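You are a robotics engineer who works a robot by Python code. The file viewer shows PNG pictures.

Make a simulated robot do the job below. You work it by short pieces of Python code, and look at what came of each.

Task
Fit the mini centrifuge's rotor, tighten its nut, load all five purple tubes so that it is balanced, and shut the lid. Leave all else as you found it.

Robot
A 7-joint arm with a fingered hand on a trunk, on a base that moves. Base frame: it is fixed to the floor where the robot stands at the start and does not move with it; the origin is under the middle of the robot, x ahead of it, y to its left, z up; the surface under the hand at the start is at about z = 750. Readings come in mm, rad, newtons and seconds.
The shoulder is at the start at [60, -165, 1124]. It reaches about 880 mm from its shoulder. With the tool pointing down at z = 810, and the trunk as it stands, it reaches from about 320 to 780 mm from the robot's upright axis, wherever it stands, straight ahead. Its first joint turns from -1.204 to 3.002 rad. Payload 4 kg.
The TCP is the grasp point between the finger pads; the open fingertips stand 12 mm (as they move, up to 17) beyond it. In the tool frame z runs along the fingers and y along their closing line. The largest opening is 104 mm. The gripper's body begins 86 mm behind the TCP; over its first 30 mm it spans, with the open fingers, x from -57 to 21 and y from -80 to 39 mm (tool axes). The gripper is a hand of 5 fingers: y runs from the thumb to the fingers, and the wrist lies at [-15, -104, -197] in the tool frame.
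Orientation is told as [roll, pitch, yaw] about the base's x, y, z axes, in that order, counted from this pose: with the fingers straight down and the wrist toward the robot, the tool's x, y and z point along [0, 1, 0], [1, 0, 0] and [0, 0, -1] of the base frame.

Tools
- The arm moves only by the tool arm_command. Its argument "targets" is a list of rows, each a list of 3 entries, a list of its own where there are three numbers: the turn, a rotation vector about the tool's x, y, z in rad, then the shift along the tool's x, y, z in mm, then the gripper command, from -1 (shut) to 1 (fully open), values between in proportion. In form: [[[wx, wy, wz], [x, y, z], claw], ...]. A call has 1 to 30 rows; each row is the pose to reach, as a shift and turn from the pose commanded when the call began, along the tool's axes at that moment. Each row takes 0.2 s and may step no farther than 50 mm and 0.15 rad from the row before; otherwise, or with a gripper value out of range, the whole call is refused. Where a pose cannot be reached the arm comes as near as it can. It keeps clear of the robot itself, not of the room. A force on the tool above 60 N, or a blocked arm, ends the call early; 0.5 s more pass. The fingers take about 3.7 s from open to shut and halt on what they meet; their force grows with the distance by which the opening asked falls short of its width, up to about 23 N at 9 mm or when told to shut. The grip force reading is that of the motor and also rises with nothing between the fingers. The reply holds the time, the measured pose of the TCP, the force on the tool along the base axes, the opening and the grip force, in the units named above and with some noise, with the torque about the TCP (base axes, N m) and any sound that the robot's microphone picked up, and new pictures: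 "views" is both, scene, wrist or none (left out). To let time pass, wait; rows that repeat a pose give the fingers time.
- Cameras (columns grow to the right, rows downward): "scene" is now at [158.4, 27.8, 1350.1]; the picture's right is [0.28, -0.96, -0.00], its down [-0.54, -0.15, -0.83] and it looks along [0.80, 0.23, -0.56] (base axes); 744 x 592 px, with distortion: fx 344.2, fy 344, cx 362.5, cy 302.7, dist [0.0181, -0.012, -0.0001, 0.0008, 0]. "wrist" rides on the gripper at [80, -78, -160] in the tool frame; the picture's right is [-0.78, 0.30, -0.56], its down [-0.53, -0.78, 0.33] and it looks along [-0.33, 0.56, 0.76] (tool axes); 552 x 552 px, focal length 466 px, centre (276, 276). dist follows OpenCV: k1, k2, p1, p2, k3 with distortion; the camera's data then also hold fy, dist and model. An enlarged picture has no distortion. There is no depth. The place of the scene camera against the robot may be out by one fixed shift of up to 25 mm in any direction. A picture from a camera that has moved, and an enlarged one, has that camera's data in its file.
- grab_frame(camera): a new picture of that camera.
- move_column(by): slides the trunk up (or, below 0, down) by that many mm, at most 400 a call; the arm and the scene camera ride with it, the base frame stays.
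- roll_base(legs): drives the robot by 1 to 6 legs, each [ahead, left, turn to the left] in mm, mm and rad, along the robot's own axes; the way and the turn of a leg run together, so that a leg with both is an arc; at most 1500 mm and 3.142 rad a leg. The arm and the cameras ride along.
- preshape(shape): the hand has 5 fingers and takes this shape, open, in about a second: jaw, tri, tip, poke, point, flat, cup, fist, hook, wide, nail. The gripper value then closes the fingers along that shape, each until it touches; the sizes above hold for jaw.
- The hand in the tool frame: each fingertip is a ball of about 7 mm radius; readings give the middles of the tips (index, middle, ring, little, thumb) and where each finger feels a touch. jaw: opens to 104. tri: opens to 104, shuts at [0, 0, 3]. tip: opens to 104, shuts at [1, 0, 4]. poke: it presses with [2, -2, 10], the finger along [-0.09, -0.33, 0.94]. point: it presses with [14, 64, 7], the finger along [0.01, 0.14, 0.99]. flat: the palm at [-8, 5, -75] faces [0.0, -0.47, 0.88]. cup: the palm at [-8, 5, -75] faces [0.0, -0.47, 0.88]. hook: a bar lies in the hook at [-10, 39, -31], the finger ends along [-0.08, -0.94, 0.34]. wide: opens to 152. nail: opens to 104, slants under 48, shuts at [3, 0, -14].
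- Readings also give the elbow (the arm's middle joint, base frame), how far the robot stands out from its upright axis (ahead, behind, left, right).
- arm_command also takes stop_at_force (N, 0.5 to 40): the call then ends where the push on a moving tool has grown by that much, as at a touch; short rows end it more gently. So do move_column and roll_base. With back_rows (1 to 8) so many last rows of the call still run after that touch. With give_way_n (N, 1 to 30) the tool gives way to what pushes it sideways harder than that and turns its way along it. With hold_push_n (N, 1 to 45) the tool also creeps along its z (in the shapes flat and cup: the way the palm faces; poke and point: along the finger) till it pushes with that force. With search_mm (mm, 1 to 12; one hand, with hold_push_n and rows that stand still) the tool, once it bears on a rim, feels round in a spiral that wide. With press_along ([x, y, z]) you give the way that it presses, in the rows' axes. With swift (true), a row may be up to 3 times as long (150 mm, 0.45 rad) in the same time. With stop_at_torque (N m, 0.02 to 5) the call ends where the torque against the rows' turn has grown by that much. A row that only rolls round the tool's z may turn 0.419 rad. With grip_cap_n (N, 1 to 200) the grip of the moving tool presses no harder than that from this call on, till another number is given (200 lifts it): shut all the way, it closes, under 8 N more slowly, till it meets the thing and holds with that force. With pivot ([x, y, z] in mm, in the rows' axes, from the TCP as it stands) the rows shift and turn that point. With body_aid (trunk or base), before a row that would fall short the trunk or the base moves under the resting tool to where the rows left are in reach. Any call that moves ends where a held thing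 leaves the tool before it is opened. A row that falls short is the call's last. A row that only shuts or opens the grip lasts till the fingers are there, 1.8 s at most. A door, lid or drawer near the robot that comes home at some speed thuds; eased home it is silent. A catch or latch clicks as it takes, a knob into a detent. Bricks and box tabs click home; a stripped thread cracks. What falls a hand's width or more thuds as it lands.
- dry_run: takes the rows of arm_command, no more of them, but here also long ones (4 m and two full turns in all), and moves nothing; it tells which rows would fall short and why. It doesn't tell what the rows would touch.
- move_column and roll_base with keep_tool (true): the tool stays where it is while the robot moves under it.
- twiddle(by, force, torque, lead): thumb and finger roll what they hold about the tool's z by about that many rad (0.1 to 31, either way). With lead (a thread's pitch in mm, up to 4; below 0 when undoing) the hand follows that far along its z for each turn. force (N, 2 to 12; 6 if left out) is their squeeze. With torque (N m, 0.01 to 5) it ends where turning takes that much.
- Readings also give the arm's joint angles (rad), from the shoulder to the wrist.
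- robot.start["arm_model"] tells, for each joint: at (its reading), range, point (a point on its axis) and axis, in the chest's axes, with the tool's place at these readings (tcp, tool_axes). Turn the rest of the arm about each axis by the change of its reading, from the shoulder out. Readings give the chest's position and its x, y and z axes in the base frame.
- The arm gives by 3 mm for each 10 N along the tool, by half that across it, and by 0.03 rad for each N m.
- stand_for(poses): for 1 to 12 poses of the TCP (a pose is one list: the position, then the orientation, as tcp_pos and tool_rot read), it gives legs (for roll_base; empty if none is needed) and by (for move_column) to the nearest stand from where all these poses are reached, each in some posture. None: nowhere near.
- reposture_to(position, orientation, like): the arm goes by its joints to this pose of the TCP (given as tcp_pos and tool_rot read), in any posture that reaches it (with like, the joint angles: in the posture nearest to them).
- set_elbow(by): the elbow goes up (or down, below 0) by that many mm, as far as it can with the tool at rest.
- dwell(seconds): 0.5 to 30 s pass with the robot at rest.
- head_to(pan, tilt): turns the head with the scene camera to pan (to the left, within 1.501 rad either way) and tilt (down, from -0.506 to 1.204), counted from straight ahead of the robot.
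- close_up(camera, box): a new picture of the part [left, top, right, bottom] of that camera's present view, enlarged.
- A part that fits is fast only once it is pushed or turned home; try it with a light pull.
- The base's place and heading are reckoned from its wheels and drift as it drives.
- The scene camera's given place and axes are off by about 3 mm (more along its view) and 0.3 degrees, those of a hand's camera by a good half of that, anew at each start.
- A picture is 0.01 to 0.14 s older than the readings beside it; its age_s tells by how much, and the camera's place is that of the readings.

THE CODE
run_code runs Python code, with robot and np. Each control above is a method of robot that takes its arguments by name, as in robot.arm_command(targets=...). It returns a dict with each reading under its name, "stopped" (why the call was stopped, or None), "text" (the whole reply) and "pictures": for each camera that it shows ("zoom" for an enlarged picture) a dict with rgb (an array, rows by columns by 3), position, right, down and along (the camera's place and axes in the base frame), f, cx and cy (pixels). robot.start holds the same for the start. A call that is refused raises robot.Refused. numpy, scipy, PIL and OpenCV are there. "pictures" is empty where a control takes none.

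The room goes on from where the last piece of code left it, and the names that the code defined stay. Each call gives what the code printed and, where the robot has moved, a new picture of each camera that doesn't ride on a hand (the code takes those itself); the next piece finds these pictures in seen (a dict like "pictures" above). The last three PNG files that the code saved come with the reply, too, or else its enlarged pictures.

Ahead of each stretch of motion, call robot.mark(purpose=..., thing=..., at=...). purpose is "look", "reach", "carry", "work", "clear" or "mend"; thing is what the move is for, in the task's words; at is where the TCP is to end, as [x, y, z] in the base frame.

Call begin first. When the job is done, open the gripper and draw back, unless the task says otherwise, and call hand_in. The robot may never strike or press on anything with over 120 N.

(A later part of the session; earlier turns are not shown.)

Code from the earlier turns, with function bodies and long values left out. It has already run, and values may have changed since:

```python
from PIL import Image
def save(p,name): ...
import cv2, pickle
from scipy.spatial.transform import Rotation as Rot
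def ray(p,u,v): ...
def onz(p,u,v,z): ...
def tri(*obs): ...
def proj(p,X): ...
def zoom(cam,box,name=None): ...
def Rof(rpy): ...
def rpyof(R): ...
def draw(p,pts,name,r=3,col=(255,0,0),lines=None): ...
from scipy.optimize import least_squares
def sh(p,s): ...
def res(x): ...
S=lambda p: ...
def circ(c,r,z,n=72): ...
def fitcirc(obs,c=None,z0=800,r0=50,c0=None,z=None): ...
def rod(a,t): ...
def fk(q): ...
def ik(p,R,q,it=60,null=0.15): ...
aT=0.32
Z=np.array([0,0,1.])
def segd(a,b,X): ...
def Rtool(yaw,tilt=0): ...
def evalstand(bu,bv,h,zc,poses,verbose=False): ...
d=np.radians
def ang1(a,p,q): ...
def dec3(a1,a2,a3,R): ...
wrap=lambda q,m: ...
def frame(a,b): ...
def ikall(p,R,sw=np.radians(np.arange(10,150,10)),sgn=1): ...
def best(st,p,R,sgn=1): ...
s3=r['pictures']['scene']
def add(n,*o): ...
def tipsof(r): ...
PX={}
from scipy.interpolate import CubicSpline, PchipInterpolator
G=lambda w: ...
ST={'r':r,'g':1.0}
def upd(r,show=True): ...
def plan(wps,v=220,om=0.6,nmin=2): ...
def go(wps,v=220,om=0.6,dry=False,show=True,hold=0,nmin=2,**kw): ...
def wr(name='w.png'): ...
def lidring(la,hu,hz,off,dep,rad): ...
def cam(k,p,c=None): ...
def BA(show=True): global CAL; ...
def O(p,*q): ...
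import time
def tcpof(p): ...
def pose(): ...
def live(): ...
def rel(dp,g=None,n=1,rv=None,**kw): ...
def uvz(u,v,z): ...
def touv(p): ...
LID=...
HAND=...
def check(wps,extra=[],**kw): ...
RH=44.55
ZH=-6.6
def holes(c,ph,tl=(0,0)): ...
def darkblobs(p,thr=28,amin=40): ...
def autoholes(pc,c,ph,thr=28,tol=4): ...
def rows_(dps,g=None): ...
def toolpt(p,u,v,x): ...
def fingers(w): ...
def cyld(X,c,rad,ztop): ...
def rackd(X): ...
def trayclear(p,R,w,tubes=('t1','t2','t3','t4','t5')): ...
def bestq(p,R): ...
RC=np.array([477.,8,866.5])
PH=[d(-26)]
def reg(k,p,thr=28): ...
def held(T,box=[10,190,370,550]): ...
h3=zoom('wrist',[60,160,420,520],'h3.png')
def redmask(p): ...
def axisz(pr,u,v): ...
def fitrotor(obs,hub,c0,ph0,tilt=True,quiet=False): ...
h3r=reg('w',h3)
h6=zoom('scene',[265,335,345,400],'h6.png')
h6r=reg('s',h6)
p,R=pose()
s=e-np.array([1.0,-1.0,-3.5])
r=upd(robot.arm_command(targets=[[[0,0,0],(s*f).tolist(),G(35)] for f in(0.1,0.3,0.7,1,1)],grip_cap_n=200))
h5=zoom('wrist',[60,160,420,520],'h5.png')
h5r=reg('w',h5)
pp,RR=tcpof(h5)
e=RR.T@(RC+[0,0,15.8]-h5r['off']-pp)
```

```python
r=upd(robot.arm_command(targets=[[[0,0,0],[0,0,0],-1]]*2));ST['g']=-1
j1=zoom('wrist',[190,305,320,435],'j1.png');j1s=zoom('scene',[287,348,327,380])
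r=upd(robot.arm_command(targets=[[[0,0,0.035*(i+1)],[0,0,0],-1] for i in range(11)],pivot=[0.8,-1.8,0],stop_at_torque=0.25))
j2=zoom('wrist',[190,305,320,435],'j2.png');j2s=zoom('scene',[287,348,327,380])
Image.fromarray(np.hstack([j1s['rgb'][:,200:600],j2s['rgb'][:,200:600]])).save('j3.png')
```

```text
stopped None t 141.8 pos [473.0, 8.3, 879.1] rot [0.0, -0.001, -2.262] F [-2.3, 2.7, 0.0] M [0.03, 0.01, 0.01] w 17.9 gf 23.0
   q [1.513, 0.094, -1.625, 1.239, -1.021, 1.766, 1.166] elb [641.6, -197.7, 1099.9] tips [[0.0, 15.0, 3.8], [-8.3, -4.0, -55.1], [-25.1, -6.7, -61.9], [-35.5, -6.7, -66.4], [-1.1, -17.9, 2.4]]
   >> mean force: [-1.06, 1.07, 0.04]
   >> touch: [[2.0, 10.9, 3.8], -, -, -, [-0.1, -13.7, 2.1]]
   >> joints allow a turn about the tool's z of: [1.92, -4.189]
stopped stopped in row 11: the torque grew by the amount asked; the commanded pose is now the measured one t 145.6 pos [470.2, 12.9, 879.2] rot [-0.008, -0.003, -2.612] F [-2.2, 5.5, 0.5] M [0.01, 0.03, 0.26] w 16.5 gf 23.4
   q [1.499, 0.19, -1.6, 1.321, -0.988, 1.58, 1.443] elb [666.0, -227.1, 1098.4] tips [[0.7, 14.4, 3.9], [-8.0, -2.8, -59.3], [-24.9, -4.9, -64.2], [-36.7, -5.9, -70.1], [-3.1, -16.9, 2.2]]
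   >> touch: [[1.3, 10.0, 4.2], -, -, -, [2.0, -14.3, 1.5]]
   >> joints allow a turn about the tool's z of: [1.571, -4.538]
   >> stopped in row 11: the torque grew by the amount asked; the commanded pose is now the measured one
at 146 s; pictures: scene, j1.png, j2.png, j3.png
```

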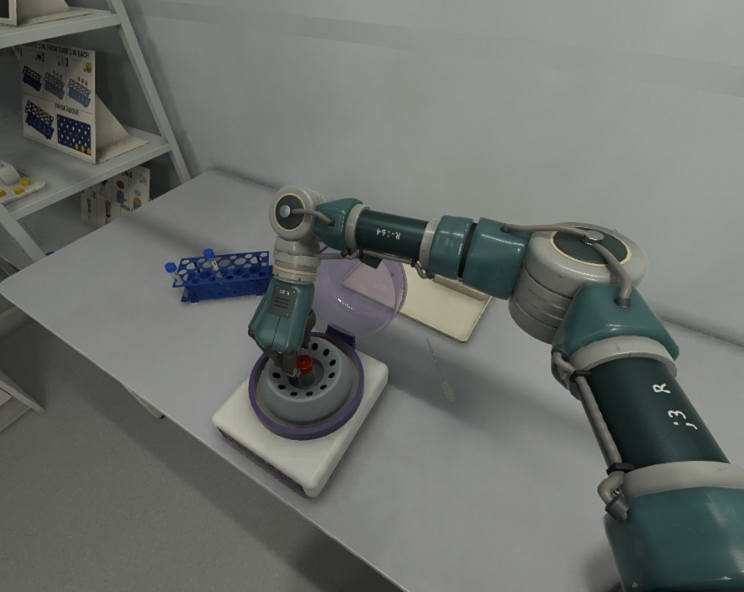

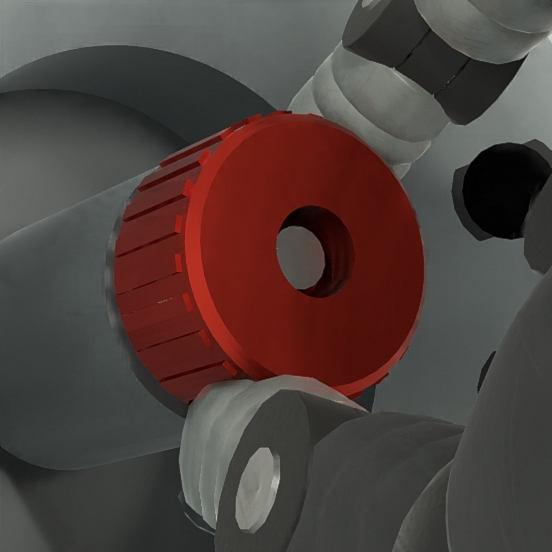

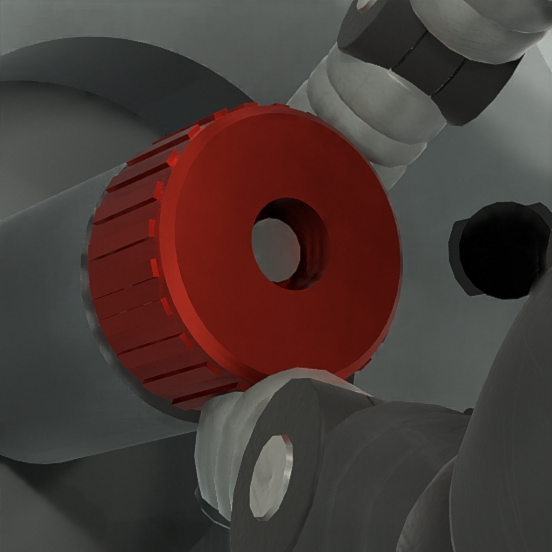

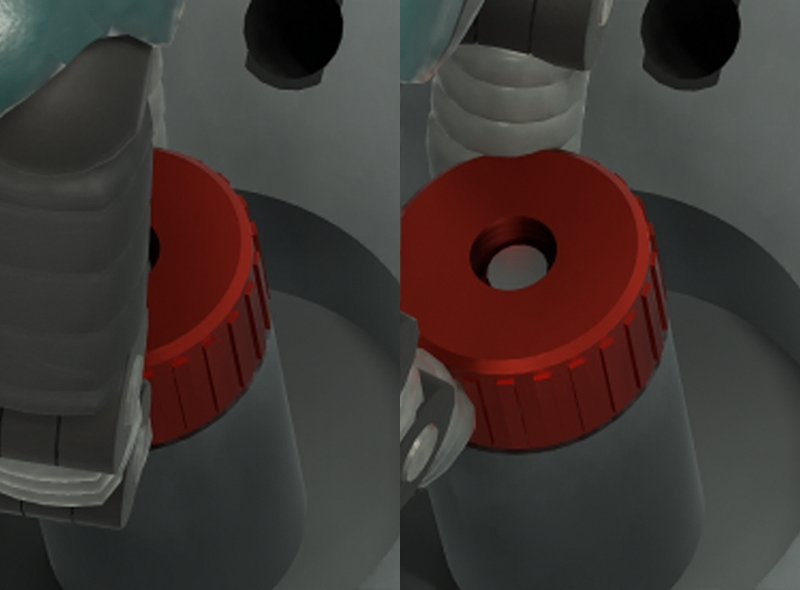

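```python
AL=d(35)
def hole(k):
    a=PH[0]+k*np.pi/6;rh=np.array([np.cos(a),np.sin(a),0]);return RC+RH*rh+ZH*Z,np.sin(AL)*rh-np.cos(AL)*Z,rh
def Rins(k,tp,psi):
    m,a,rh=hole(k);return rod(np.cross(-Z,a)/np.sin(AL),AL)@Rtool(aT+psi,tp)
def rotord(X):
    q=X-RC;rr=np.hypot(q[:,0],q[:,1]);P=np.stack([rr,q[:,2]],1)
    prof=np.array([[0,16],[13.5,16],[14,-35],[29.6,-35],[29.6,-17.4],[54.8,0],[59.4,0],[74.6,-31],[94,-33],[94,-52],[150,-52]])
    D=np.full(len(X),1e9)
    for a,b in zip(prof[:-1],prof[1:]):
        e=b-a;t=np.clip((P-a)@e/(e@e),0,1);D=np.minimum(D,np.linalg.norm(P-a-t[:,None]*e,axis=1))
    return np.where(q[:,2]<np.interp(rr,prof[:,0]+np.arange(len(prof))*1e-6,prof[:,1]),-D,D)
def capd(X,k,top=12):
    m,a,_=hole(k);q=X-m;s=-(q@a);dr=np.linalg.norm(q+s[:,None]*a,axis=1)-6.6;dz=s-top
    return np.where((dr>0)&(dz>0),np.hypot(dr,dz),np.maximum(dr,dz))
def insclear(p,R,w,others=()):
    c=[];cn=[99]
    for n,(a,b,rad) in fingers(w).items():
        X=np.linspace(a,b,8)@R.T+p;c.append(rotord(X).min()-rad);cn+=[capd(X,k).min()-rad for k in others]
    return round(min(c),1),round(min(cn),1)
GP=np.array([0.7,-1.2,3.5])
for k in range(12):
    m,a,rh=hole(k);print('hole',k,'az',round(wrap(PH[0]+k*np.pi/6-aT,0)*57.3))
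    for tp in(-17,0,12):
        s=''
        for psi in range(-75,100,15):
            R=Rins(k,d(tp),d(psi));p=m-16*a-R@GP
            c,cl=insclear(p,R,18,[k+1]);cr=insclear(p,R,18,[k-1])[1]
            if c<2: continue
            b1_=bestq(p,R);b2_=bestq(p-45*a+[0,0,15],R)
            if min(b1_[0],b2_[0])>0.1 and b1_[1]>25: s+=' %d:%.2f/c%.0f/%.0f,%.0f'%(psi,min(b1_[0],b2_[0]),c,cl,cr)
        print('   ',tp,s)
```

```text
hole 0 az -44
    -17  45:0.12/c6/-6,-6 60:0.24/c6/-6,-5
    0  15:0.12/c2/-0,-6 30:0.19/c7/-4,-6 45:0.32/c6/-6,-6 60:0.39/c6/-6,-4 75:0.49/c5/-6,-2
    12  15:0.22/c6/-0,-6 30:0.35/c6/-4,-6 45:0.44/c6/-6,-6 60:0.54/c6/-6,-4 75:0.58/c6/-6,-1 90:0.34/c2/-4,2
hole 1 az -14
    -17  60:0.21/c2/-4,-6 75:0.34/c6/-6,-6 90:0.34/c6/-6,-5
    0  45:0.30/c2/-0,-6 60:0.40/c7/-4,-6 75:0.45/c6/-6,-6 90:0.52/c6/-6,-4
    12  45:0.34/c6/-0,-6 60:0.40/c6/-4,-6 75:0.49/c6/-6,-6 90:0.56/c6/-6,-4
hole 2 az 16
    -17  -75:0.16/c6/-6,-6
    0 
    12  90:0.32/c6/-4,-6
hole 3 az 46
    -17  -75:0.36/c6/-2,-6 -60:0.29/c6/-5,-6 -45:0.24/c6/-6,-6 -30:0.21/c7/-6,-5 -15:0.20/c6/-5,-1
    0  -30:0.22/c3/-6,-5
    12 
hole 4 az 76
    -17  -60:0.46/c3/2,-3 -45:0.43/c6/-2,-6 -30:0.42/c6/-5,-6 -15:0.39/c6/-6,-6 0:0.37/c7/-6,-5 15:0.38/c6/-5,-1
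    0  0:0.37/c3/-6,-5
    12 
hole 5 az 106
    -17  -30:0.51/c3/2,-3 -15:0.52/c6/-2,-6 0:0.54/c6/-5,-6 15:0.48/c6/-6,-6 30:0.40/c7/-6,-5 45:0.16/c6/-5,-1
    0 
    12 
hole 6 az 136
    -17  0:0.61/c3/2,-3 15:0.64/c6/-2,-6 30:0.55/c6/-5,-6 45:0.48/c6/-6,-6 60:0.38/c7/-6,-5 75:0.38/c6/-5,-1
    0  60:0.49/c3/-6,-5
    12 
hole 7 az 166
    -17  30:0.66/c3/2,-3 45:0.68/c6/-2,-6 60:0.62/c6/-5,-6 75:0.60/c6/-6,-6 90:0.18/c7/-6,-5
    0 
    12  -75:0.35/c6/-6,-1 -60:0.44/c2/-4,2
hole 8 az -164
    -17  60:0.67/c3/2,-3 75:0.41/c6/-2,-6
    0  -45:0.20/c5/-6,-2
    12  -60:0.19/c6/-6,-4 -45:0.31/c6/-6,-1 -30:0.41/c2/-4,2
hole 9 az -134
    -17 
    0  -15:0.21/c5/-6,-2
    12  -30:0.22/c6/-6,-4 -15:0.30/c6/-6,-1 0:0.44/c2/-4,2
hole 10 az -104
    -17 
    0  0:0.15/c6/-6,-4 15:0.25/c5/-6,-2
    12  -15:0.17/c6/-6,-6 0:0.25/c6/-6,-4 15:0.38/c6/-6,-1 30:0.46/c2/-4,2
hole 11 az -74
    -17 
    0  15:0.14/c6/-6,-6 30:0.26/c6/-6,-4 45:0.33/c5/-6,-2
    12  0:0.17/c6/-4,-6 15:0.27/c6/-6,-6 30:0.38/c6/-6,-4 45:0.46/c6/-6,-1 60:0.53/c2/-4,2
at 146 s; pictures: none, as the robot has not moved
```

```python
p0,Ra=pose()
f=PchipInterpolator([0,2,6,13,21],np.array([p0,p0+[0,0,24],uvz(-12,-5,945),uvz(5,-55,958),uvz(70,-145,958)]))
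rows=[[[0,0,0],[0,0,0],G(38)]]
for i in range(1,23):
    rows.append([[0,0,-min(3.0,max(0,i-1.2)*0.145)],(Ra.T@(f(min(i,21.0))-p0)).tolist(),G(38) if i<6 else G(26)])
print(np.round([min(np.linalg.norm(LID-(p0+Ra@np.array(s)+Ra@Rot.from_rotvec(rv).as_matrix()@np.array(c,float)),axis=1).min()-rad for c,rad in HAND) for rv,s,g in rows]))
t=robot.dry_run(targets=rows)['text'];print(t)
TUB={n:np.r_[PX[n][:2],803.2] for n in('t1','t2','t3','t4','t5')}
for n in TUB:
    print(n,[(tp,y,bestq(TUB[n],Rtool(aT+d(y),d(tp)))[:2]) for tp in(-17,6) for y in(0,15)])
```

```text
[ 29.  34.  47.  51.  54.  61.  67.  72.  77.  83.  90.  98. 106. 103.
  94.  85.  76.  68.  60.  54.  50.  50.  47.]
every row is in reach
fingertips at the last pose, as now bent (base frame): [[603.0, -104.0, 956.0], [591.0, -119.0, 1019.0], [595.0, -136.0, 1025.0], [599.0, -147.0, 1030.0], [576.0, -119.0, 958.0]]
t1 [(-17, 0, (np.float64(0.27), 15)), (-17, 15, (np.float64(0.57), 39)), (6, 0, (np.float64(0.75), 75)), (6, 15, (np.float64(0.76), 90))]
t2 [(-17, 0, (np.float64(0.47), 37)), (-17, 15, (np.float64(0.67), 54)), (6, 0, (np.float64(0.76), 89)), (6, 15, (np.float64(0.77), 93))]
t3 [(-17, 0, (np.float64(0.63), 54)), (-17, 15, (np.float64(0.64), 66)), (6, 0, (np.float64(0.74), 100)), (6, 15, (np.float64(0.78), 96))]
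t4 [(-17, 0, (np.float64(0.64), 68)), (-17, 15, (np.float64(0.63), 75)), (6, 0, (np.float64(0.73), 108)), (6, 15, (np.float64(0.78), 103))]
t5 [(-17, 0, (np.float64(0.62), 80)), (-17, 15, (np.float64(0.61), 80)), (6, 0, (np.float64(0.72), 115)), (6, 15, (np.float64(0.77), 112))]
at 146 s; pictures: scene
```

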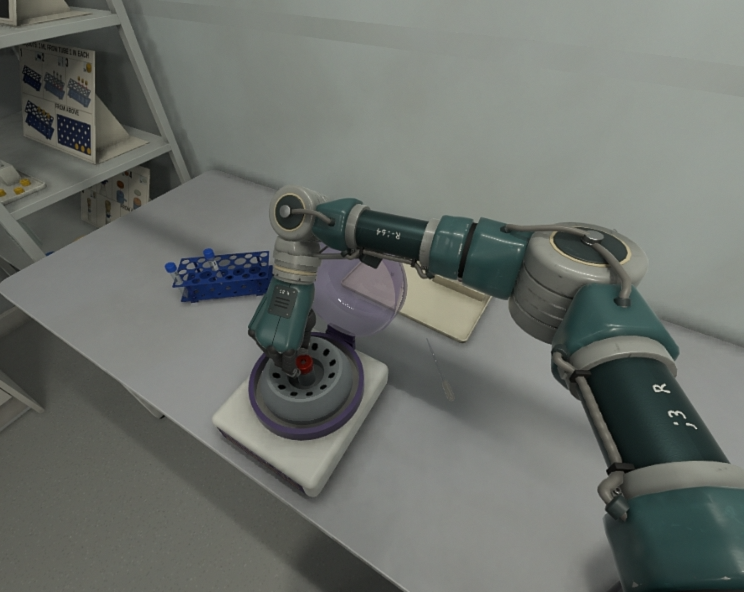

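```python
robot.mark(purpose='clear',thing='rotor nut',at=uvz(70,-145,958).round().tolist())
r=upd(robot.arm_command(targets=rows));ST['g']=G(26)
def pickpose(n,tp,yaw=12):
    R=Rtool(aT+d(yaw),d(tp));return TUB[n]-4.6*Z-R@GP,R
pk,Rk=pickpose('t5',-17)
robot.mark(purpose='reach',thing='purple tube',at=pk.round().tolist())
path=[(uvz(220,-195,930),Rtool(aT+d(8),d(-7))),(uvz(370,-180,870),Rk),(pk+[0,0,24],Rk,G(26))]
check(path)
t=robot.dry_run(targets=plan(path))['text'];print(t)
def look_pick(n):
    q=zoom('wrist',[170,250,370,450]);qc=cam('w',q);draw(qc,tipsof(ST['r']),'k1.png',lines=[circ(TUB[n],6.4,TUB[n][2])],col=(0,255,0))
    c=proj(s3,TUB[n]);s=zoom('scene',[c[0]-45,c[1]-35,c[0]+45,c[1]+35]);sc=cam('s',s);draw(sc,tipsof(ST['r']),'k2.png',lines=[circ(TUB[n],6.4,TUB[n][2])],col=(0,255,0));return q,s
if t.startswith('every') and r['stopped'] is None:
    r=go(path,hold=1);time.sleep(0.4);live();print(pk)
    k1,k2=look_pick('t5');k3=zoom('scene',[250,320,370,420],'k3.png');k3r=reg('s',k3)
```

```text
stopped None t 152.6 pos [589.1, -109.5, 960.0] rot [0.006, -0.003, 0.381] F [0.7, 0.3, -0.1] M [-0.01, -0.02, 0.0] w 23.8 gf 0.0
   q [2.15, 0.586, -2.035, 2.32, -1.855, 1.513, -0.963] elb [704.4, -374.4, 1273.4] tips [[0.0, 19.6, 4.0], [-9.0, -3.8, -46.9], [-24.5, -7.6, -56.4], [-37.5, -8.1, -62.2], [-0.2, -20.4, 2.8]]
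   >> joints allow a turn about the tool's z of: [4.538, -1.396]
lid clearance [46. 43. 53. 66. 61. 47. 31. 37. 59. 75. 81.]
every row is in reach
fingertips at the last pose, as now bent (base frame): [[940.0, -19.0, 823.0], [916.0, -26.0, 874.0], [920.0, -38.0, 887.0], [924.0, -47.0, 897.0], [905.0, -39.0, 824.0]]
stopped None t 155.3 pos [919.0, -29.5, 825.3] rot [-0.297, 0.005, 0.526] F [-0.5, 0.0, -0.7] M [-0.02, 0.01, -0.01] w 23.8 gf 0.0
   q [1.703, 0.534, -2.18, 1.159, -2.016, 1.014, -2.005] elb [727.4, -326.8, 1151.8] tips [[0.0, 19.6, 4.0], [-9.0, -3.8, -46.9], [-24.5, -7.6, -56.4], [-37.5, -8.1, -62.2], [-0.2, -20.4, 2.8]]
   >> joints allow a turn about the tool's z of: [1.047, -0.524]
live [917.8 -29.3 825.4] [-0.2992  0.0039  0.529 ]
[920.97273742 -27.61129908 802.15172684]
s 12 n 12 rotor [478.1   8.  866. ] ph -25.9 res 0.4
at 155 s; pictures: scene, k1.png, k2.png, k3.png
```

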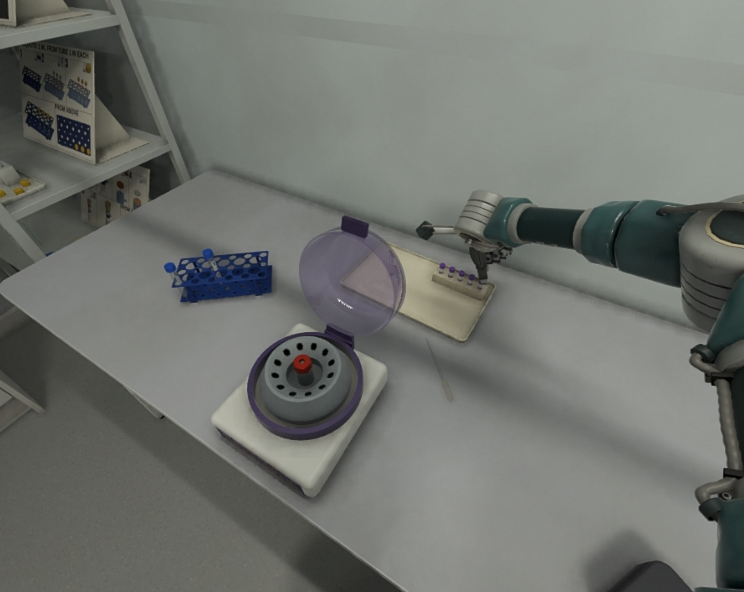

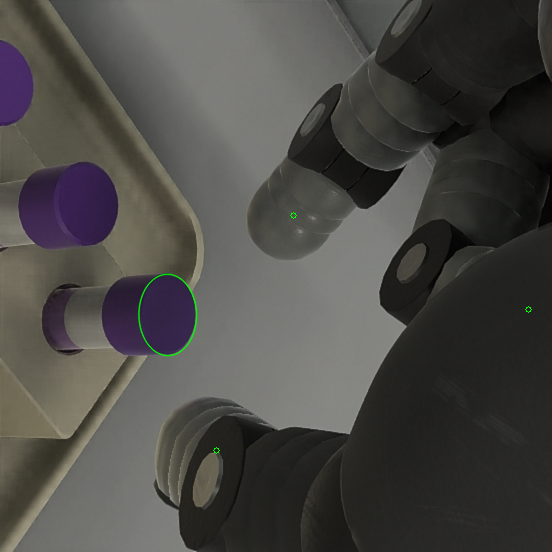

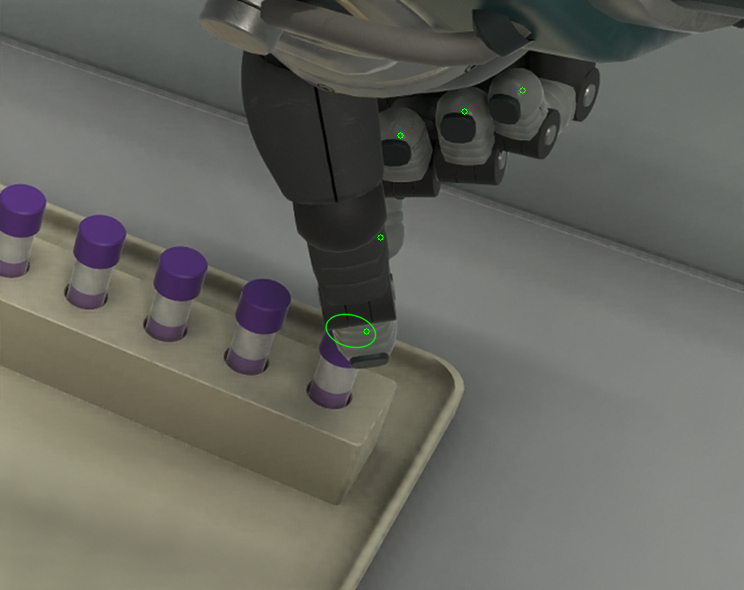

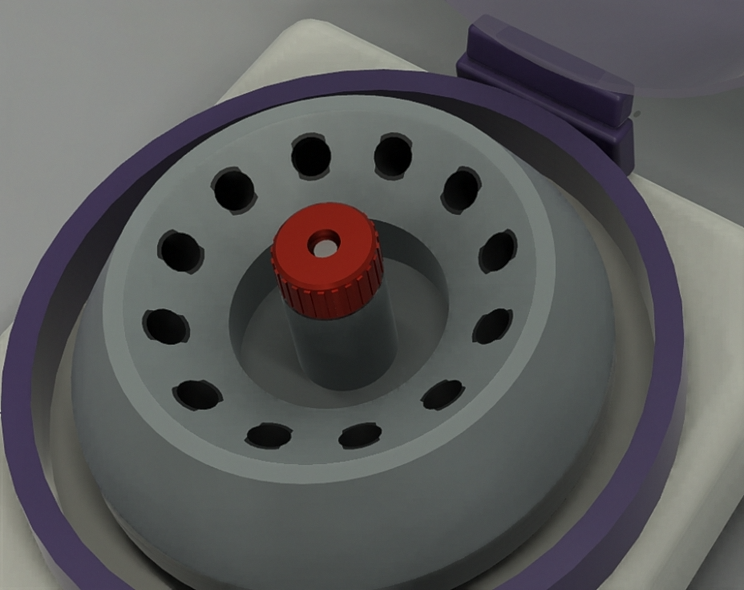

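```python
def descend(pk):
    p,R=pose();e=pk-p
    r=upd(robot.arm_command(targets=rows_([[e[0],e[1],e[2]*f] for f in(0.25,0.55,0.85,1)])),False);time.sleep(0.4)
    print(r['wrist_force'],r.get('touch'),r['fingertips'][0],r['fingertips'][4])
descend(pk);p,R=live();print(R.T@(TUB['t5']-4.6*Z-p))
k1,k2=look_pick('t5')
```

```text
[-0.1, -1.4, 0.2] None [0.0, 19.6, 4.0] [-0.2, -20.4, 2.8]
live [924.7 -27.  802. ] [-0.2982  0.0043  0.5289]
[ 1.96385501 -4.70382482  2.93174172]
at 157 s; pictures: scene, k1.png, k2.png
```

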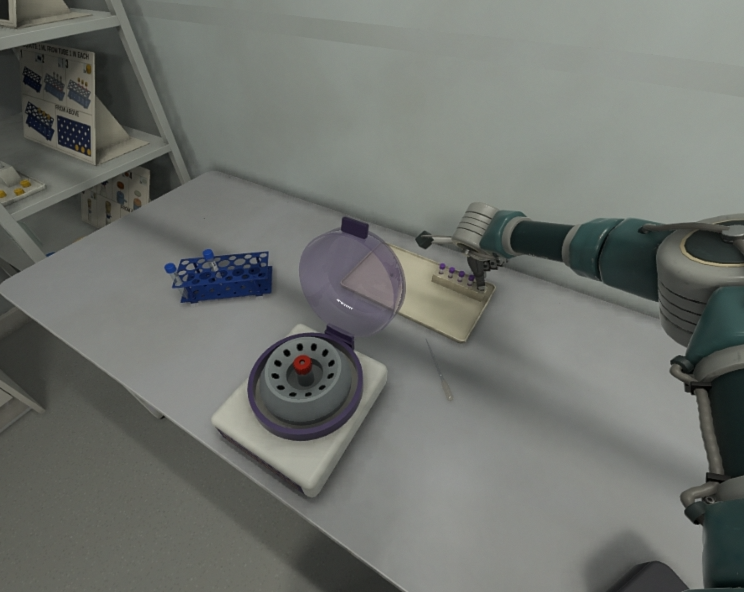

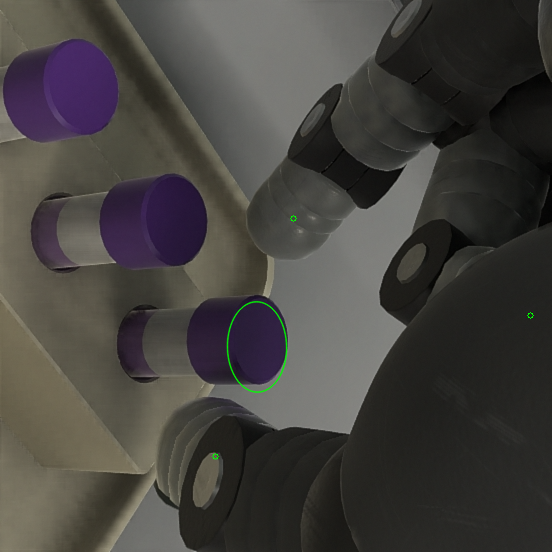

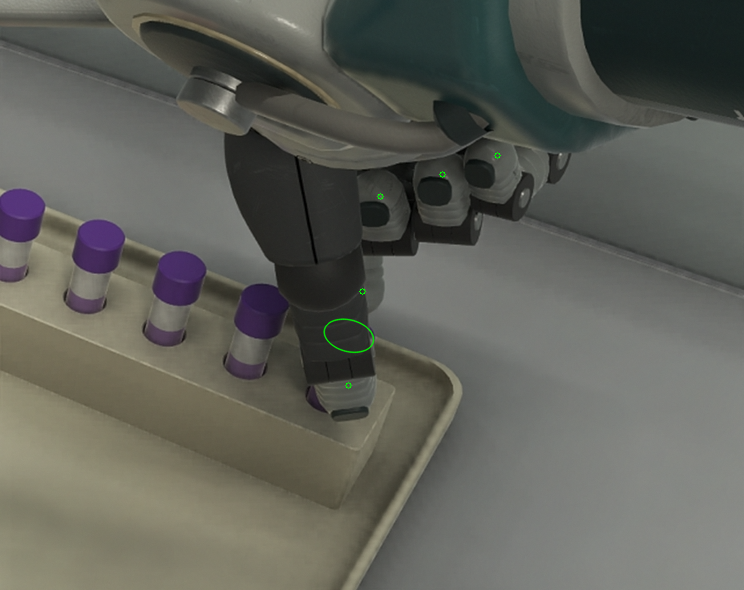

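```python
print(ST['r']['tcp_pos'],ST['r']['chest position'],ST['r']['robot x, y, heading'])
r=upd(robot.dwell(seconds=0.6),False);print(r['tcp_pos'],r['chest position'],r['robot x, y, heading']);p,R=live();print(R.T@(TUB['t5']-4.6*Z-p))
def purple(p):
    a=cv2.GaussianBlur(p['rgb'],(0,0),0.8).astype(float);return (a[...,2]>1.55*a[...,1]+3)&(a[...,0]>1.15*a[...,1])
def capmodel(top,ax,rad=6.45,h=10.0):
    e1=np.cross(ax,[0.3,0.9,0.1]);e1/=np.linalg.norm(e1);e2=np.cross(ax,e1);t=np.linspace(0,2*np.pi,48)[:,None];c=np.cos(t)*e1+np.sin(t)*e2
    return np.vstack([top+(rad-0.6)*c,top+0.6*ax+rad*c,top+h*ax+rad*c])
def hullc(pc,X):
    hh=cv2.convexHull(proj(pc,X).astype(np.float32));M=cv2.moments(hh);return np.array([M['m10'],M['m01']])/M['m00'],M['m00']
def findcap(q,n):
    qc=cam('w',q);c,A=hullc(qc,capmodel(TUB[n],-Z));nn,lab,stt,cen=cv2.connectedComponentsWithStats(purple(q).astype(np.uint8))
    i=1+np.argmin([np.linalg.norm(cen[j]-c)+1e3*(stt[j,4]<0.3*A) for j in range(1,nn)])
    s=least_squares(lambda x:hullc(qc,capmodel(np.r_[x,TUB[n][2]],-Z))[0]-cen[i],TUB[n][:2],diff_step=1e-3,x_scale=1)
    X=np.r_[s.x,TUB[n][2]];pp,RR=tcpof(q);print('cap',X.round(1),'area',round(stt[i,4]/A,2),'in tool',(RR.T@(X-4.6*Z-pp)).round(1));return X
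findcap(k1,'t5')
k1,k2=look_pick('t5');X=findcap(k1,'t5');findcap(k1,'t4');findcap(k1,'t3')
```

```text
[924.6, -27.3, 802.7] [251.5, -388.3, 1124.6] [249.6, -388.8, 0.862]
[924.6, -26.9, 802.6] [251.5, -388.3, 1124.5] [249.7, -388.8, 0.862]
live [924.8 -26.8 801.8] [-0.2976  0.0035  0.5291]
[ 1.74949957 -4.89399786  2.87500246]
cap [923.8 -28.9 803.2] area 0.62 in tool [-0.1 -1.7  3.6]
cap [924.2 -29.3 803.2] area 0.59 in tool [-0.9 -1.7  3.7]
cap [915.9  -5.9 803.2] area 0.8 in tool [22.5  2.9 -3.5]
cap [909.6  16.9 803.2] area 0.82 in tool [ 44.3   9.  -10.2]
at 157 s; pictures: scene, k1.png, k2.png
```

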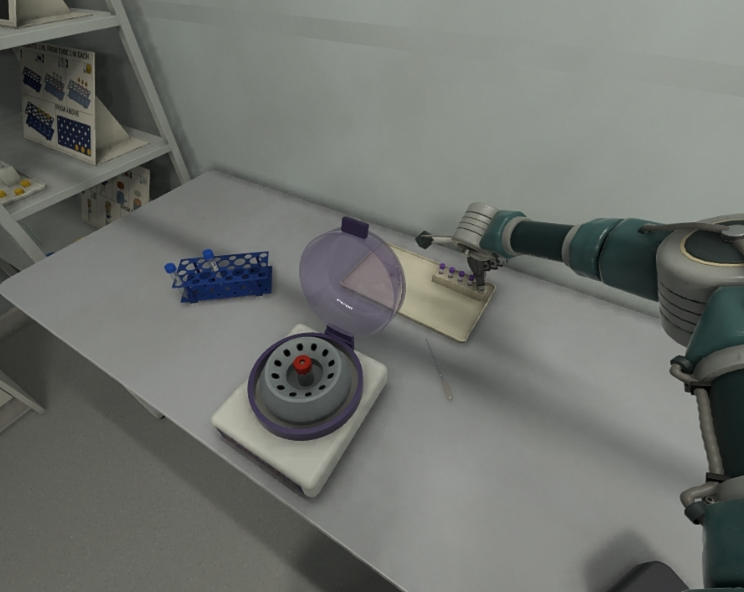

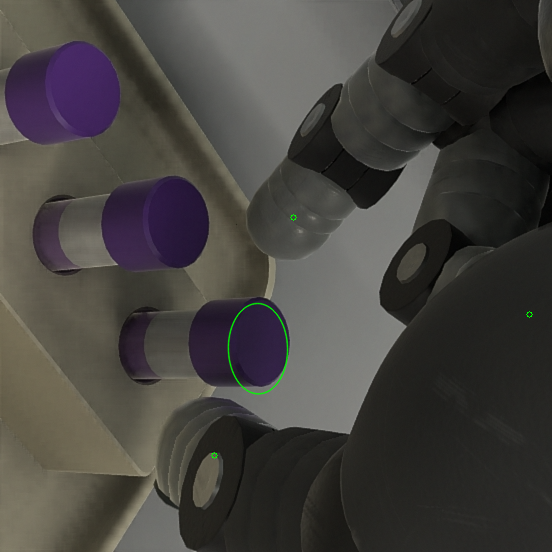

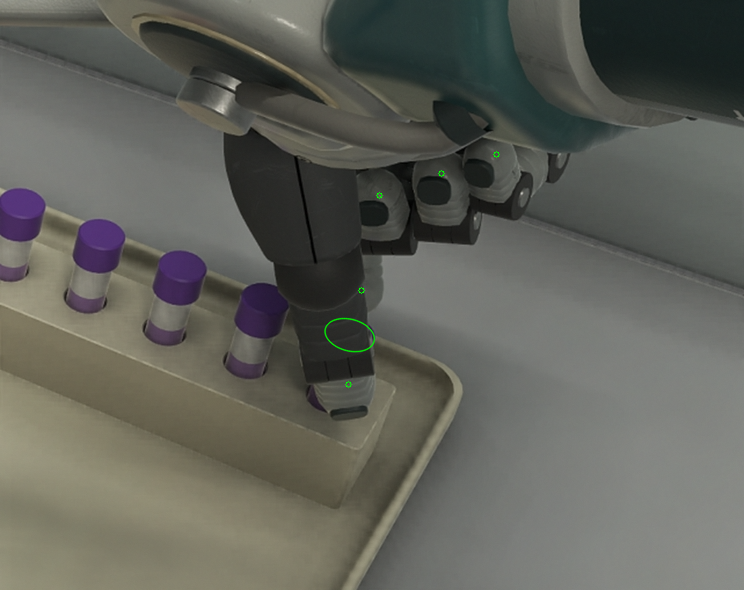

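```python
print([k1['rgb'][y,x].tolist() for x,y in[(200,345),(215,375),(260,345),(170,345),(135,345),(180,222),(120,222),(190,290)]])
def purple(p):
    a=cv2.GaussianBlur(p['rgb'],(0,0),0.8).astype(float);return (a[...,2]>1.3*a[...,1]+1)&(a[...,0]>1.08*a[...,1])
findcap(k1,'t5')
r=upd(robot.arm_command(targets=[[[0,0,0],[0.5,-2.0,0],G(20)]]*2),False);ST['g']=G(20);print(r['fingertips'],r.get('touch'))
k1=zoom('wrist',[170,250,370,450],'k1.png');X=findcap(k1,'t5')
```

```text
[[45, 32, 52], [38, 29, 45], [45, 33, 61], [75, 73, 66], [46, 36, 48], [38, 23, 56], [51, 33, 64], [87, 85, 72]]
cap [922.2 -28.6 803.2] area 0.84 in tool [ 0.7 -3.1  3.2]
[[1.4, 17.1, 5.0], [-9.0, -3.8, -46.9], [-24.5, -7.6, -56.4], [-37.5, -8.1, -62.2], [0.6, -16.3, 3.3]] None
cap [922.3 -28.8 803.2] area 0.82 in tool [-0.3 -1.1  4.5]
at 158 s; pictures: scene, k1.png
```

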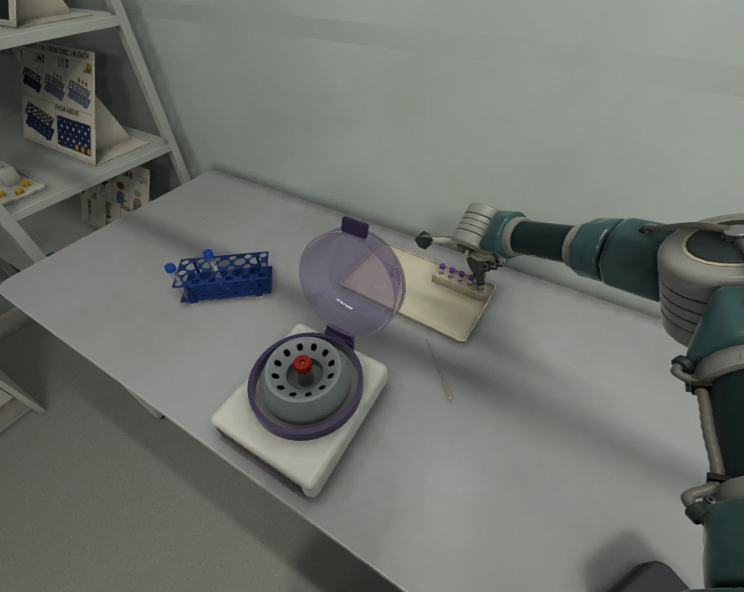

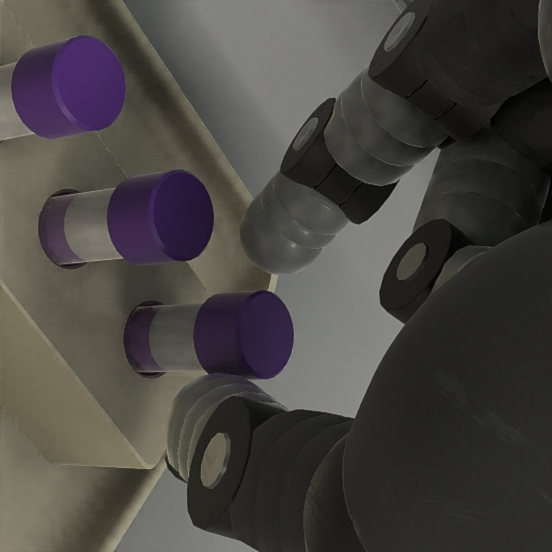

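```python
pp,RR=tcpof(k1);print(RR.T@(onz(cam('w',k1),265,335,803.2)-4.6*Z-pp))
r=upd(robot.arm_command(targets=[[[0,0,0],[0,0,0],-1]]*2,grip_cap_n=8));ST['g']=-1
k1=zoom('wrist',[170,250,370,450],'k1.png');pP,RP=pose()
```

```text
[ 0.68409549 -1.98112904  4.23512719]
stopped None t 159.5 pos [922.8, -27.8, 802.8] rot [-0.298, 0.003, 0.528] F [1.0, 0.7, 0.8] M [-0.01, 0.01, -0.02] w 10.1 gf 7.6
   q [1.625, 0.525, -2.128, 1.105, -2.065, 1.002, -2.011] elb [724.8, -322.5, 1128.7] tips [[1.1, 10.2, 2.9], [-8.0, -3.1, -53.9], [-24.1, -6.4, -62.8], [-36.2, -6.9, -67.2], [-0.1, -13.1, 2.9]]
   >> mean force: [-0.11, -0.02, 0.01]
   >> touch: [[0.9, 5.5, 3.2], -, -, -, [-0.2, -7.0, 3.0]]
   >> joints allow a turn about the tool's z of: [1.047, -0.524]
at 159 s; pictures: scene, k1.png
```

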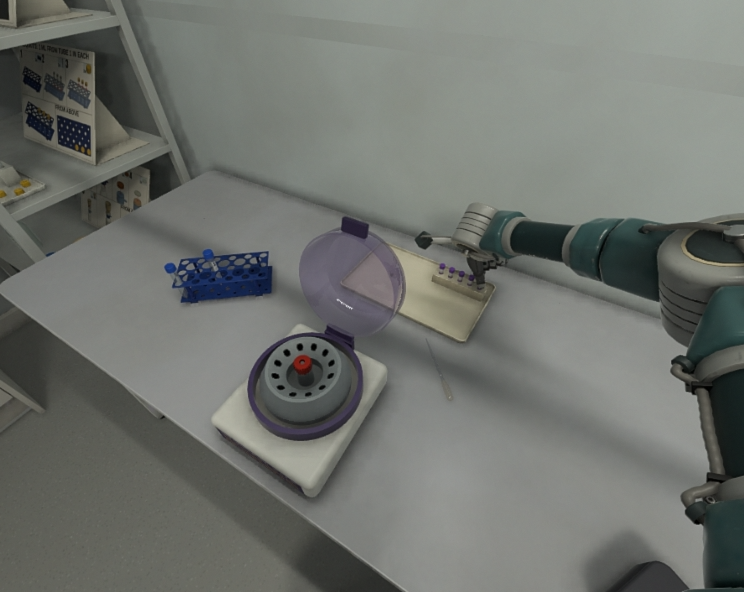

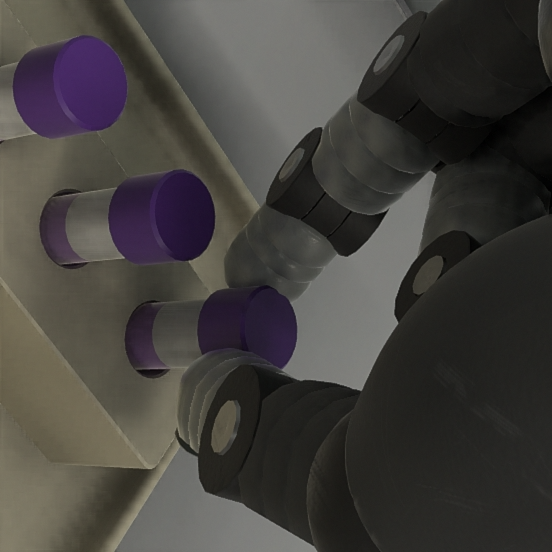

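```python
robot.mark(purpose='carry',thing='purple tube',at=hole(7)[0].round().tolist())
r=upd(robot.arm_command(targets=rows_([[0,0,z] for z in(4,11,20,30,42,54,60)])))
k1=zoom('wrist',[120,250,320,450],'k1.png');c=proj(s3,TUB['t5']+[0,0,40]);k2=zoom('scene',[c[0]-40,c[1]-32,c[0]+40,c[1]+32],'k2.png')
```

```text
stopped None t 161.4 pos [923.7, -27.5, 862.5] rot [-0.298, 0.003, 0.528] F [-0.8, 0.4, -0.8] M [0.01, 0.0, -0.03] w 10.1 gf 7.5
   q [1.73, 0.562, -2.1, 1.166, -2.014, 1.082, -2.077] elb [730.1, -338.3, 1158.8] tips [[1.4, 9.5, 4.1], [-8.7, -1.3, -58.1], [-25.3, -4.2, -66.3], [-36.5, -4.2, -70.9], [-0.1, -13.1, 2.9]]
   >> touch: [[0.8, 5.4, 3.6], -, -, -, [0.4, -7.0, 1.6]]
   >> joints allow a turn about the tool's z of: [1.047, -0.524]
at 161 s; pictures: scene, k1.png, k2.png
```

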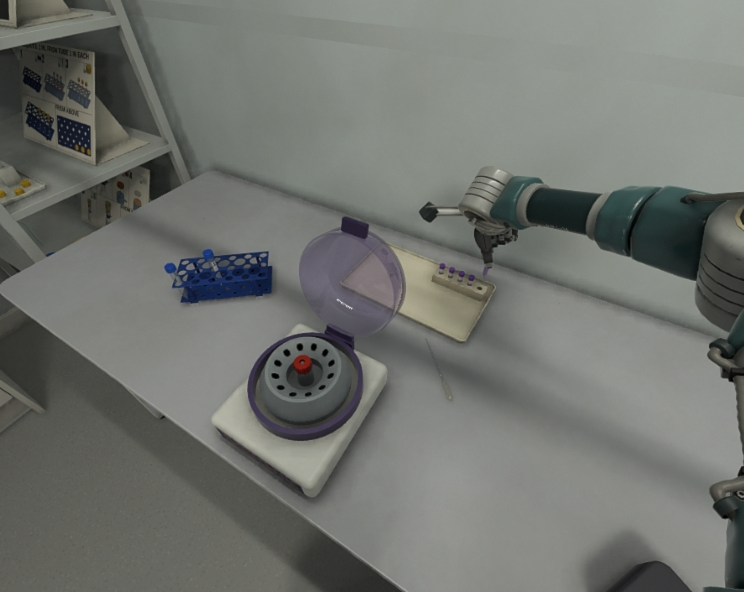

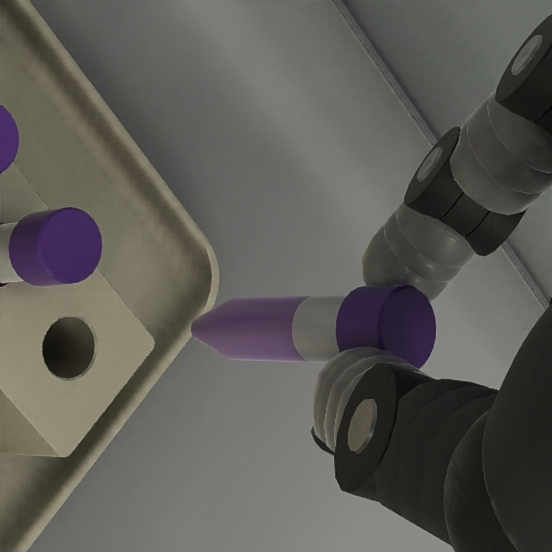

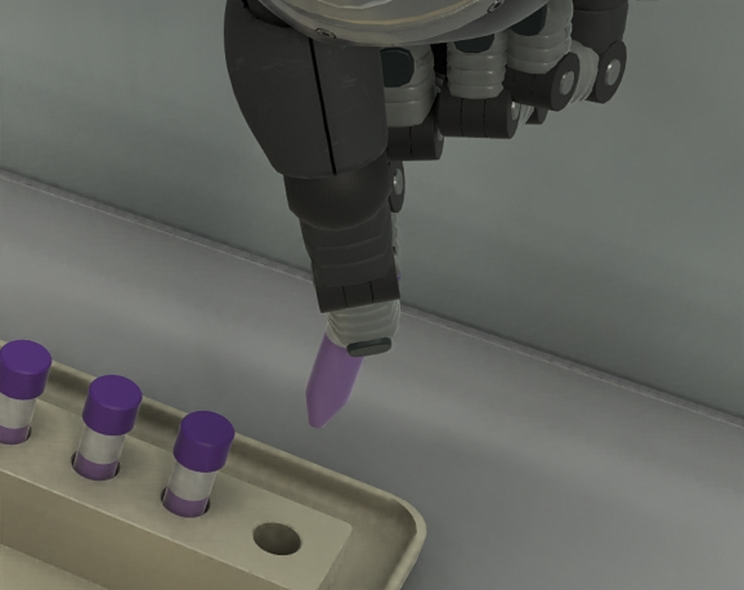

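```python
def tubefit(kw,top,tip,ks,stip,refw,refs,refz=803.2,topz=None):
    wc_=cam('w',kw);sc=cam('s',ks);pp,RR=tcpof(kw)
    off=onz(wc_,*refw,refz)-onz(sc,*refs,refz);sc['position']=sc['position']+off
    Xt,e=tri((wc_,*tip),(sc,*stip));Xc=onz(wc_,*top,topz)
    ax=Xt-Xc;print('off',off.round(1),'tip',Xt,e,'top',Xc.round(1),'len',np.linalg.norm(ax).round(1),'axis',(ax/np.linalg.norm(ax)).round(3))
    return RR.T@(Xc-pp),RR.T@(Xt-pp)
p,R=pose()
topT,tipT=tubefit(k1,(408,328),(199,328),k2,(317,421),(74,245),(206,428),topz=803.2+p[2]-pP[2]);print(topT,tipT)
def tubelines(top,tip):
    ax=(tip-top);L=np.linalg.norm(ax);ax=ax/L;e1=np.cross(ax,[0.3,0.9,0.1]);e1/=np.linalg.norm(e1);e2=np.cross(ax,e1);t=np.linspace(0,2*np.pi,48)[:,None];c=np.cos(t)*e1+np.sin(t)*e2
    return [top+6.2*c,top+10*ax+6.4*c,top+(L-9)*ax+5.1*c,tip+1.8*c]
draw(cam('w',k1),None,'k1.png',lines=tubelines(p+R@topT,p+R@tipT),col=(0,255,0))
def inspose(k,tp,psi,topT,tipT,out):
    m,a,rh=hole(k);R=Rins(k,d(tp),d(psi));t=R@(tipT-topT);t/=np.linalg.norm(t)
    R=Rot.from_rotvec(np.cross(t,a)).as_matrix()@R
    return m-out*a-R@tipT+np.array([-1.3,-0.6,0.6]),R
pi_,Ri=inspose(7,-17,55,topT,tipT,8);print(pi_,rpyof(Ri),bestq(pi_,Ri))
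for out in(8,-10,-25,-30): print(out,insclear(*inspose(7,-17,55,topT,tipT,out),18))
def mixR(Ra,Rb,f): return Ra@Rot.from_rotvec(f*Rot.from_matrix(Ra.T@Rb).as_rotvec()).as_matrix()
Rm=Rtool(aT+d(8),d(-5))
path=[(uvz(330,-185,915),mixR(R,Rm,0.3)),(uvz(210,-195,955),mixR(R,Rm,0.7)),(uvz(80,-150,970),Rm),(uvz(5,-50,960),mixR(Rm,Ri,0.45)),(pi_-18*hole(7)[1]+[0,0,12],mixR(Rm,Ri,0.92)),(pi_,Ri)]
check(path);go(path,dry=True)
def tubeclear(path,tipT,others=(),**kw):
    p0,Ra=pose();X=np.array([p0+Ra@np.array(s)+Ra@Rot.from_rotvec(rv).as_matrix()@tipT for rv,s,g in plan(path,**kw)])
    print('tip clear',np.min([rotord(X)]+[capd(X,k) for k in others],0).round(0)[-9:])
tubeclear(path,tipT)
```

```text
off [ 1.4 -1.7  0. ] tip [925.  -28.4 814.5] [0.6, 0.6] top [923.4 -29.3 862.6] len 48.1 axis [ 0.033  0.018 -0.999]
[-1.04521166 -0.63719768 -0.17794167] [12.98371452  1.36961408 45.83877214]
[462.48877012   7.38953649 906.46845313] [0.28923588 0.23862524 1.36446389] (np.float64(0.68), 121, array([ 1.4 ,  0.43, -1.41,  1.83, -1.88,  1.25, -2.12]), array([ 710., -295., 1072.]))
8 (np.float64(10.2), 99)
-10 (np.float64(5.7), 99)
-25 (np.float64(8.8), 99)
-30 (np.float64(4.0), 99)
lid clearance [77. 61. 49. 55. 66. 82. 66. 50. 47. 50. 56. 71. 77. 80. 80. 80. 79. 82.
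 86.]
19 every row is in reach
fingertips at the last pose, as now bent (base frame): [[462.0, 18.0, 901.0], [488.0, 14.0, 959.0], [506.0, 9.0, 962.0], [518.0, 6.0, 964.0], [458.0, -4.0, 907.0]]
tip clear [76. 54. 46. 35. 28. 23. 19. 19.  8.]
at 161 s; pictures: scene, k1.png
```

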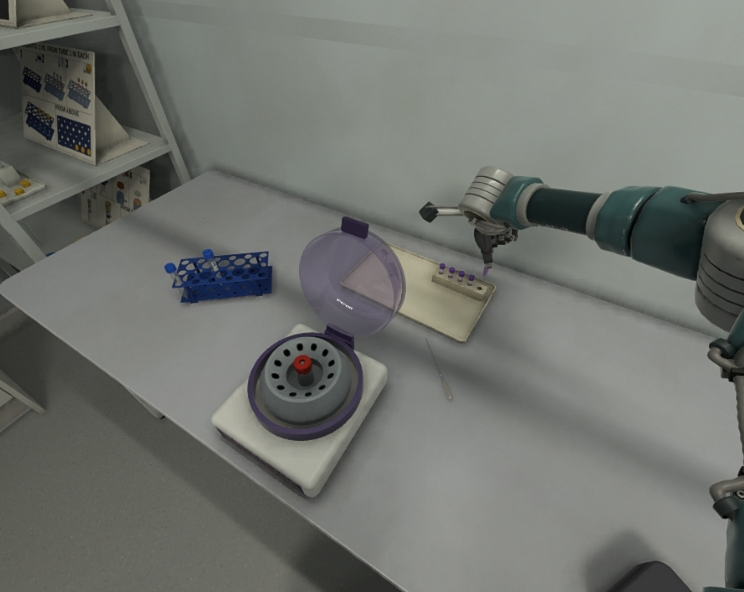

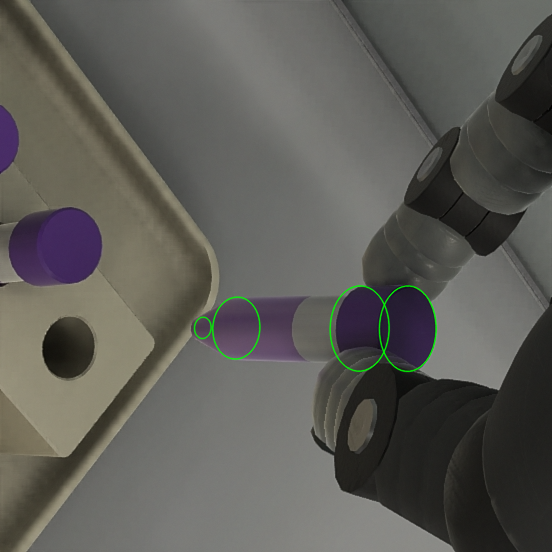

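```python
r=go(path,hold=1)
def look_ins(k,topT,tipT,wbox=[0,140,360,500]):
    q=zoom('wrist',wbox);qr=reg('w',q);pp,RR=tcpof(q);top=pp+RR@topT+qr['off'];tip=pp+RR@tipT+qr['off'];m,a,rh=hole(k)
    e=tip-m;t=(tip-top)/np.linalg.norm(tip-top);print('depth',(e@a).round(1),'lateral',(e-(e@a)*a).round(1),'angle',np.degrees(np.arccos(t@a)).round(1))
    L=tubelines(top,tip)+[np.array([m,m-20*a])]
    draw(qr,None,'m1.png',lines=L,col=(0,255,0))
    s=zoom('scene',[245,320,365,416])
    try: sr=reg('s',s)
    except Exception as ex: sr=cam('s',s);sr['position']=sr['position']+[-1.1,0,0.6]
    draw(sr,None,'m2.png',lines=L,col=(0,255,0));return e-(e@a)*a,e@a,qr,sr
lat,dep,m1,m2=look_ins(7,topT,tipT)
```

```text
stopped None t 165.7 pos [462.5, 11.0, 906.8] rot [0.292, 0.232, 1.363] F [1.3, -0.1, 0.6] M [-0.02, 0.0, -0.01] w 10.6 gf 8.2
   q [1.702, 0.478, -1.754, 1.957, -1.759, 0.983, -1.962] elb [717.1, -309.3, 1163.5] tips [[1.4, 9.5, 4.1], [-8.7, -1.3, -58.1], [-25.3, -4.2, -66.3], [-36.5, -4.2, -70.9], [2.7, -11.6, 2.6]]
   >> touch: [[1.8, 6.0, 3.3], -, -, -, [0.3, -7.0, 2.2]]
   >> joints allow a turn about the tool's z of: [5.934, -0.524]
w 6 n 6 rotor [476.1   7.  867.9] ph -26.0 res 1.2
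depth -7.8 lateral [-0.5  2.2  0.3] angle 0.4
s 10 n 10 rotor [478.2   8.3 865.4] ph -25.9 res 0.5
at 166 s; pictures: scene, m1.png, m2.png
```

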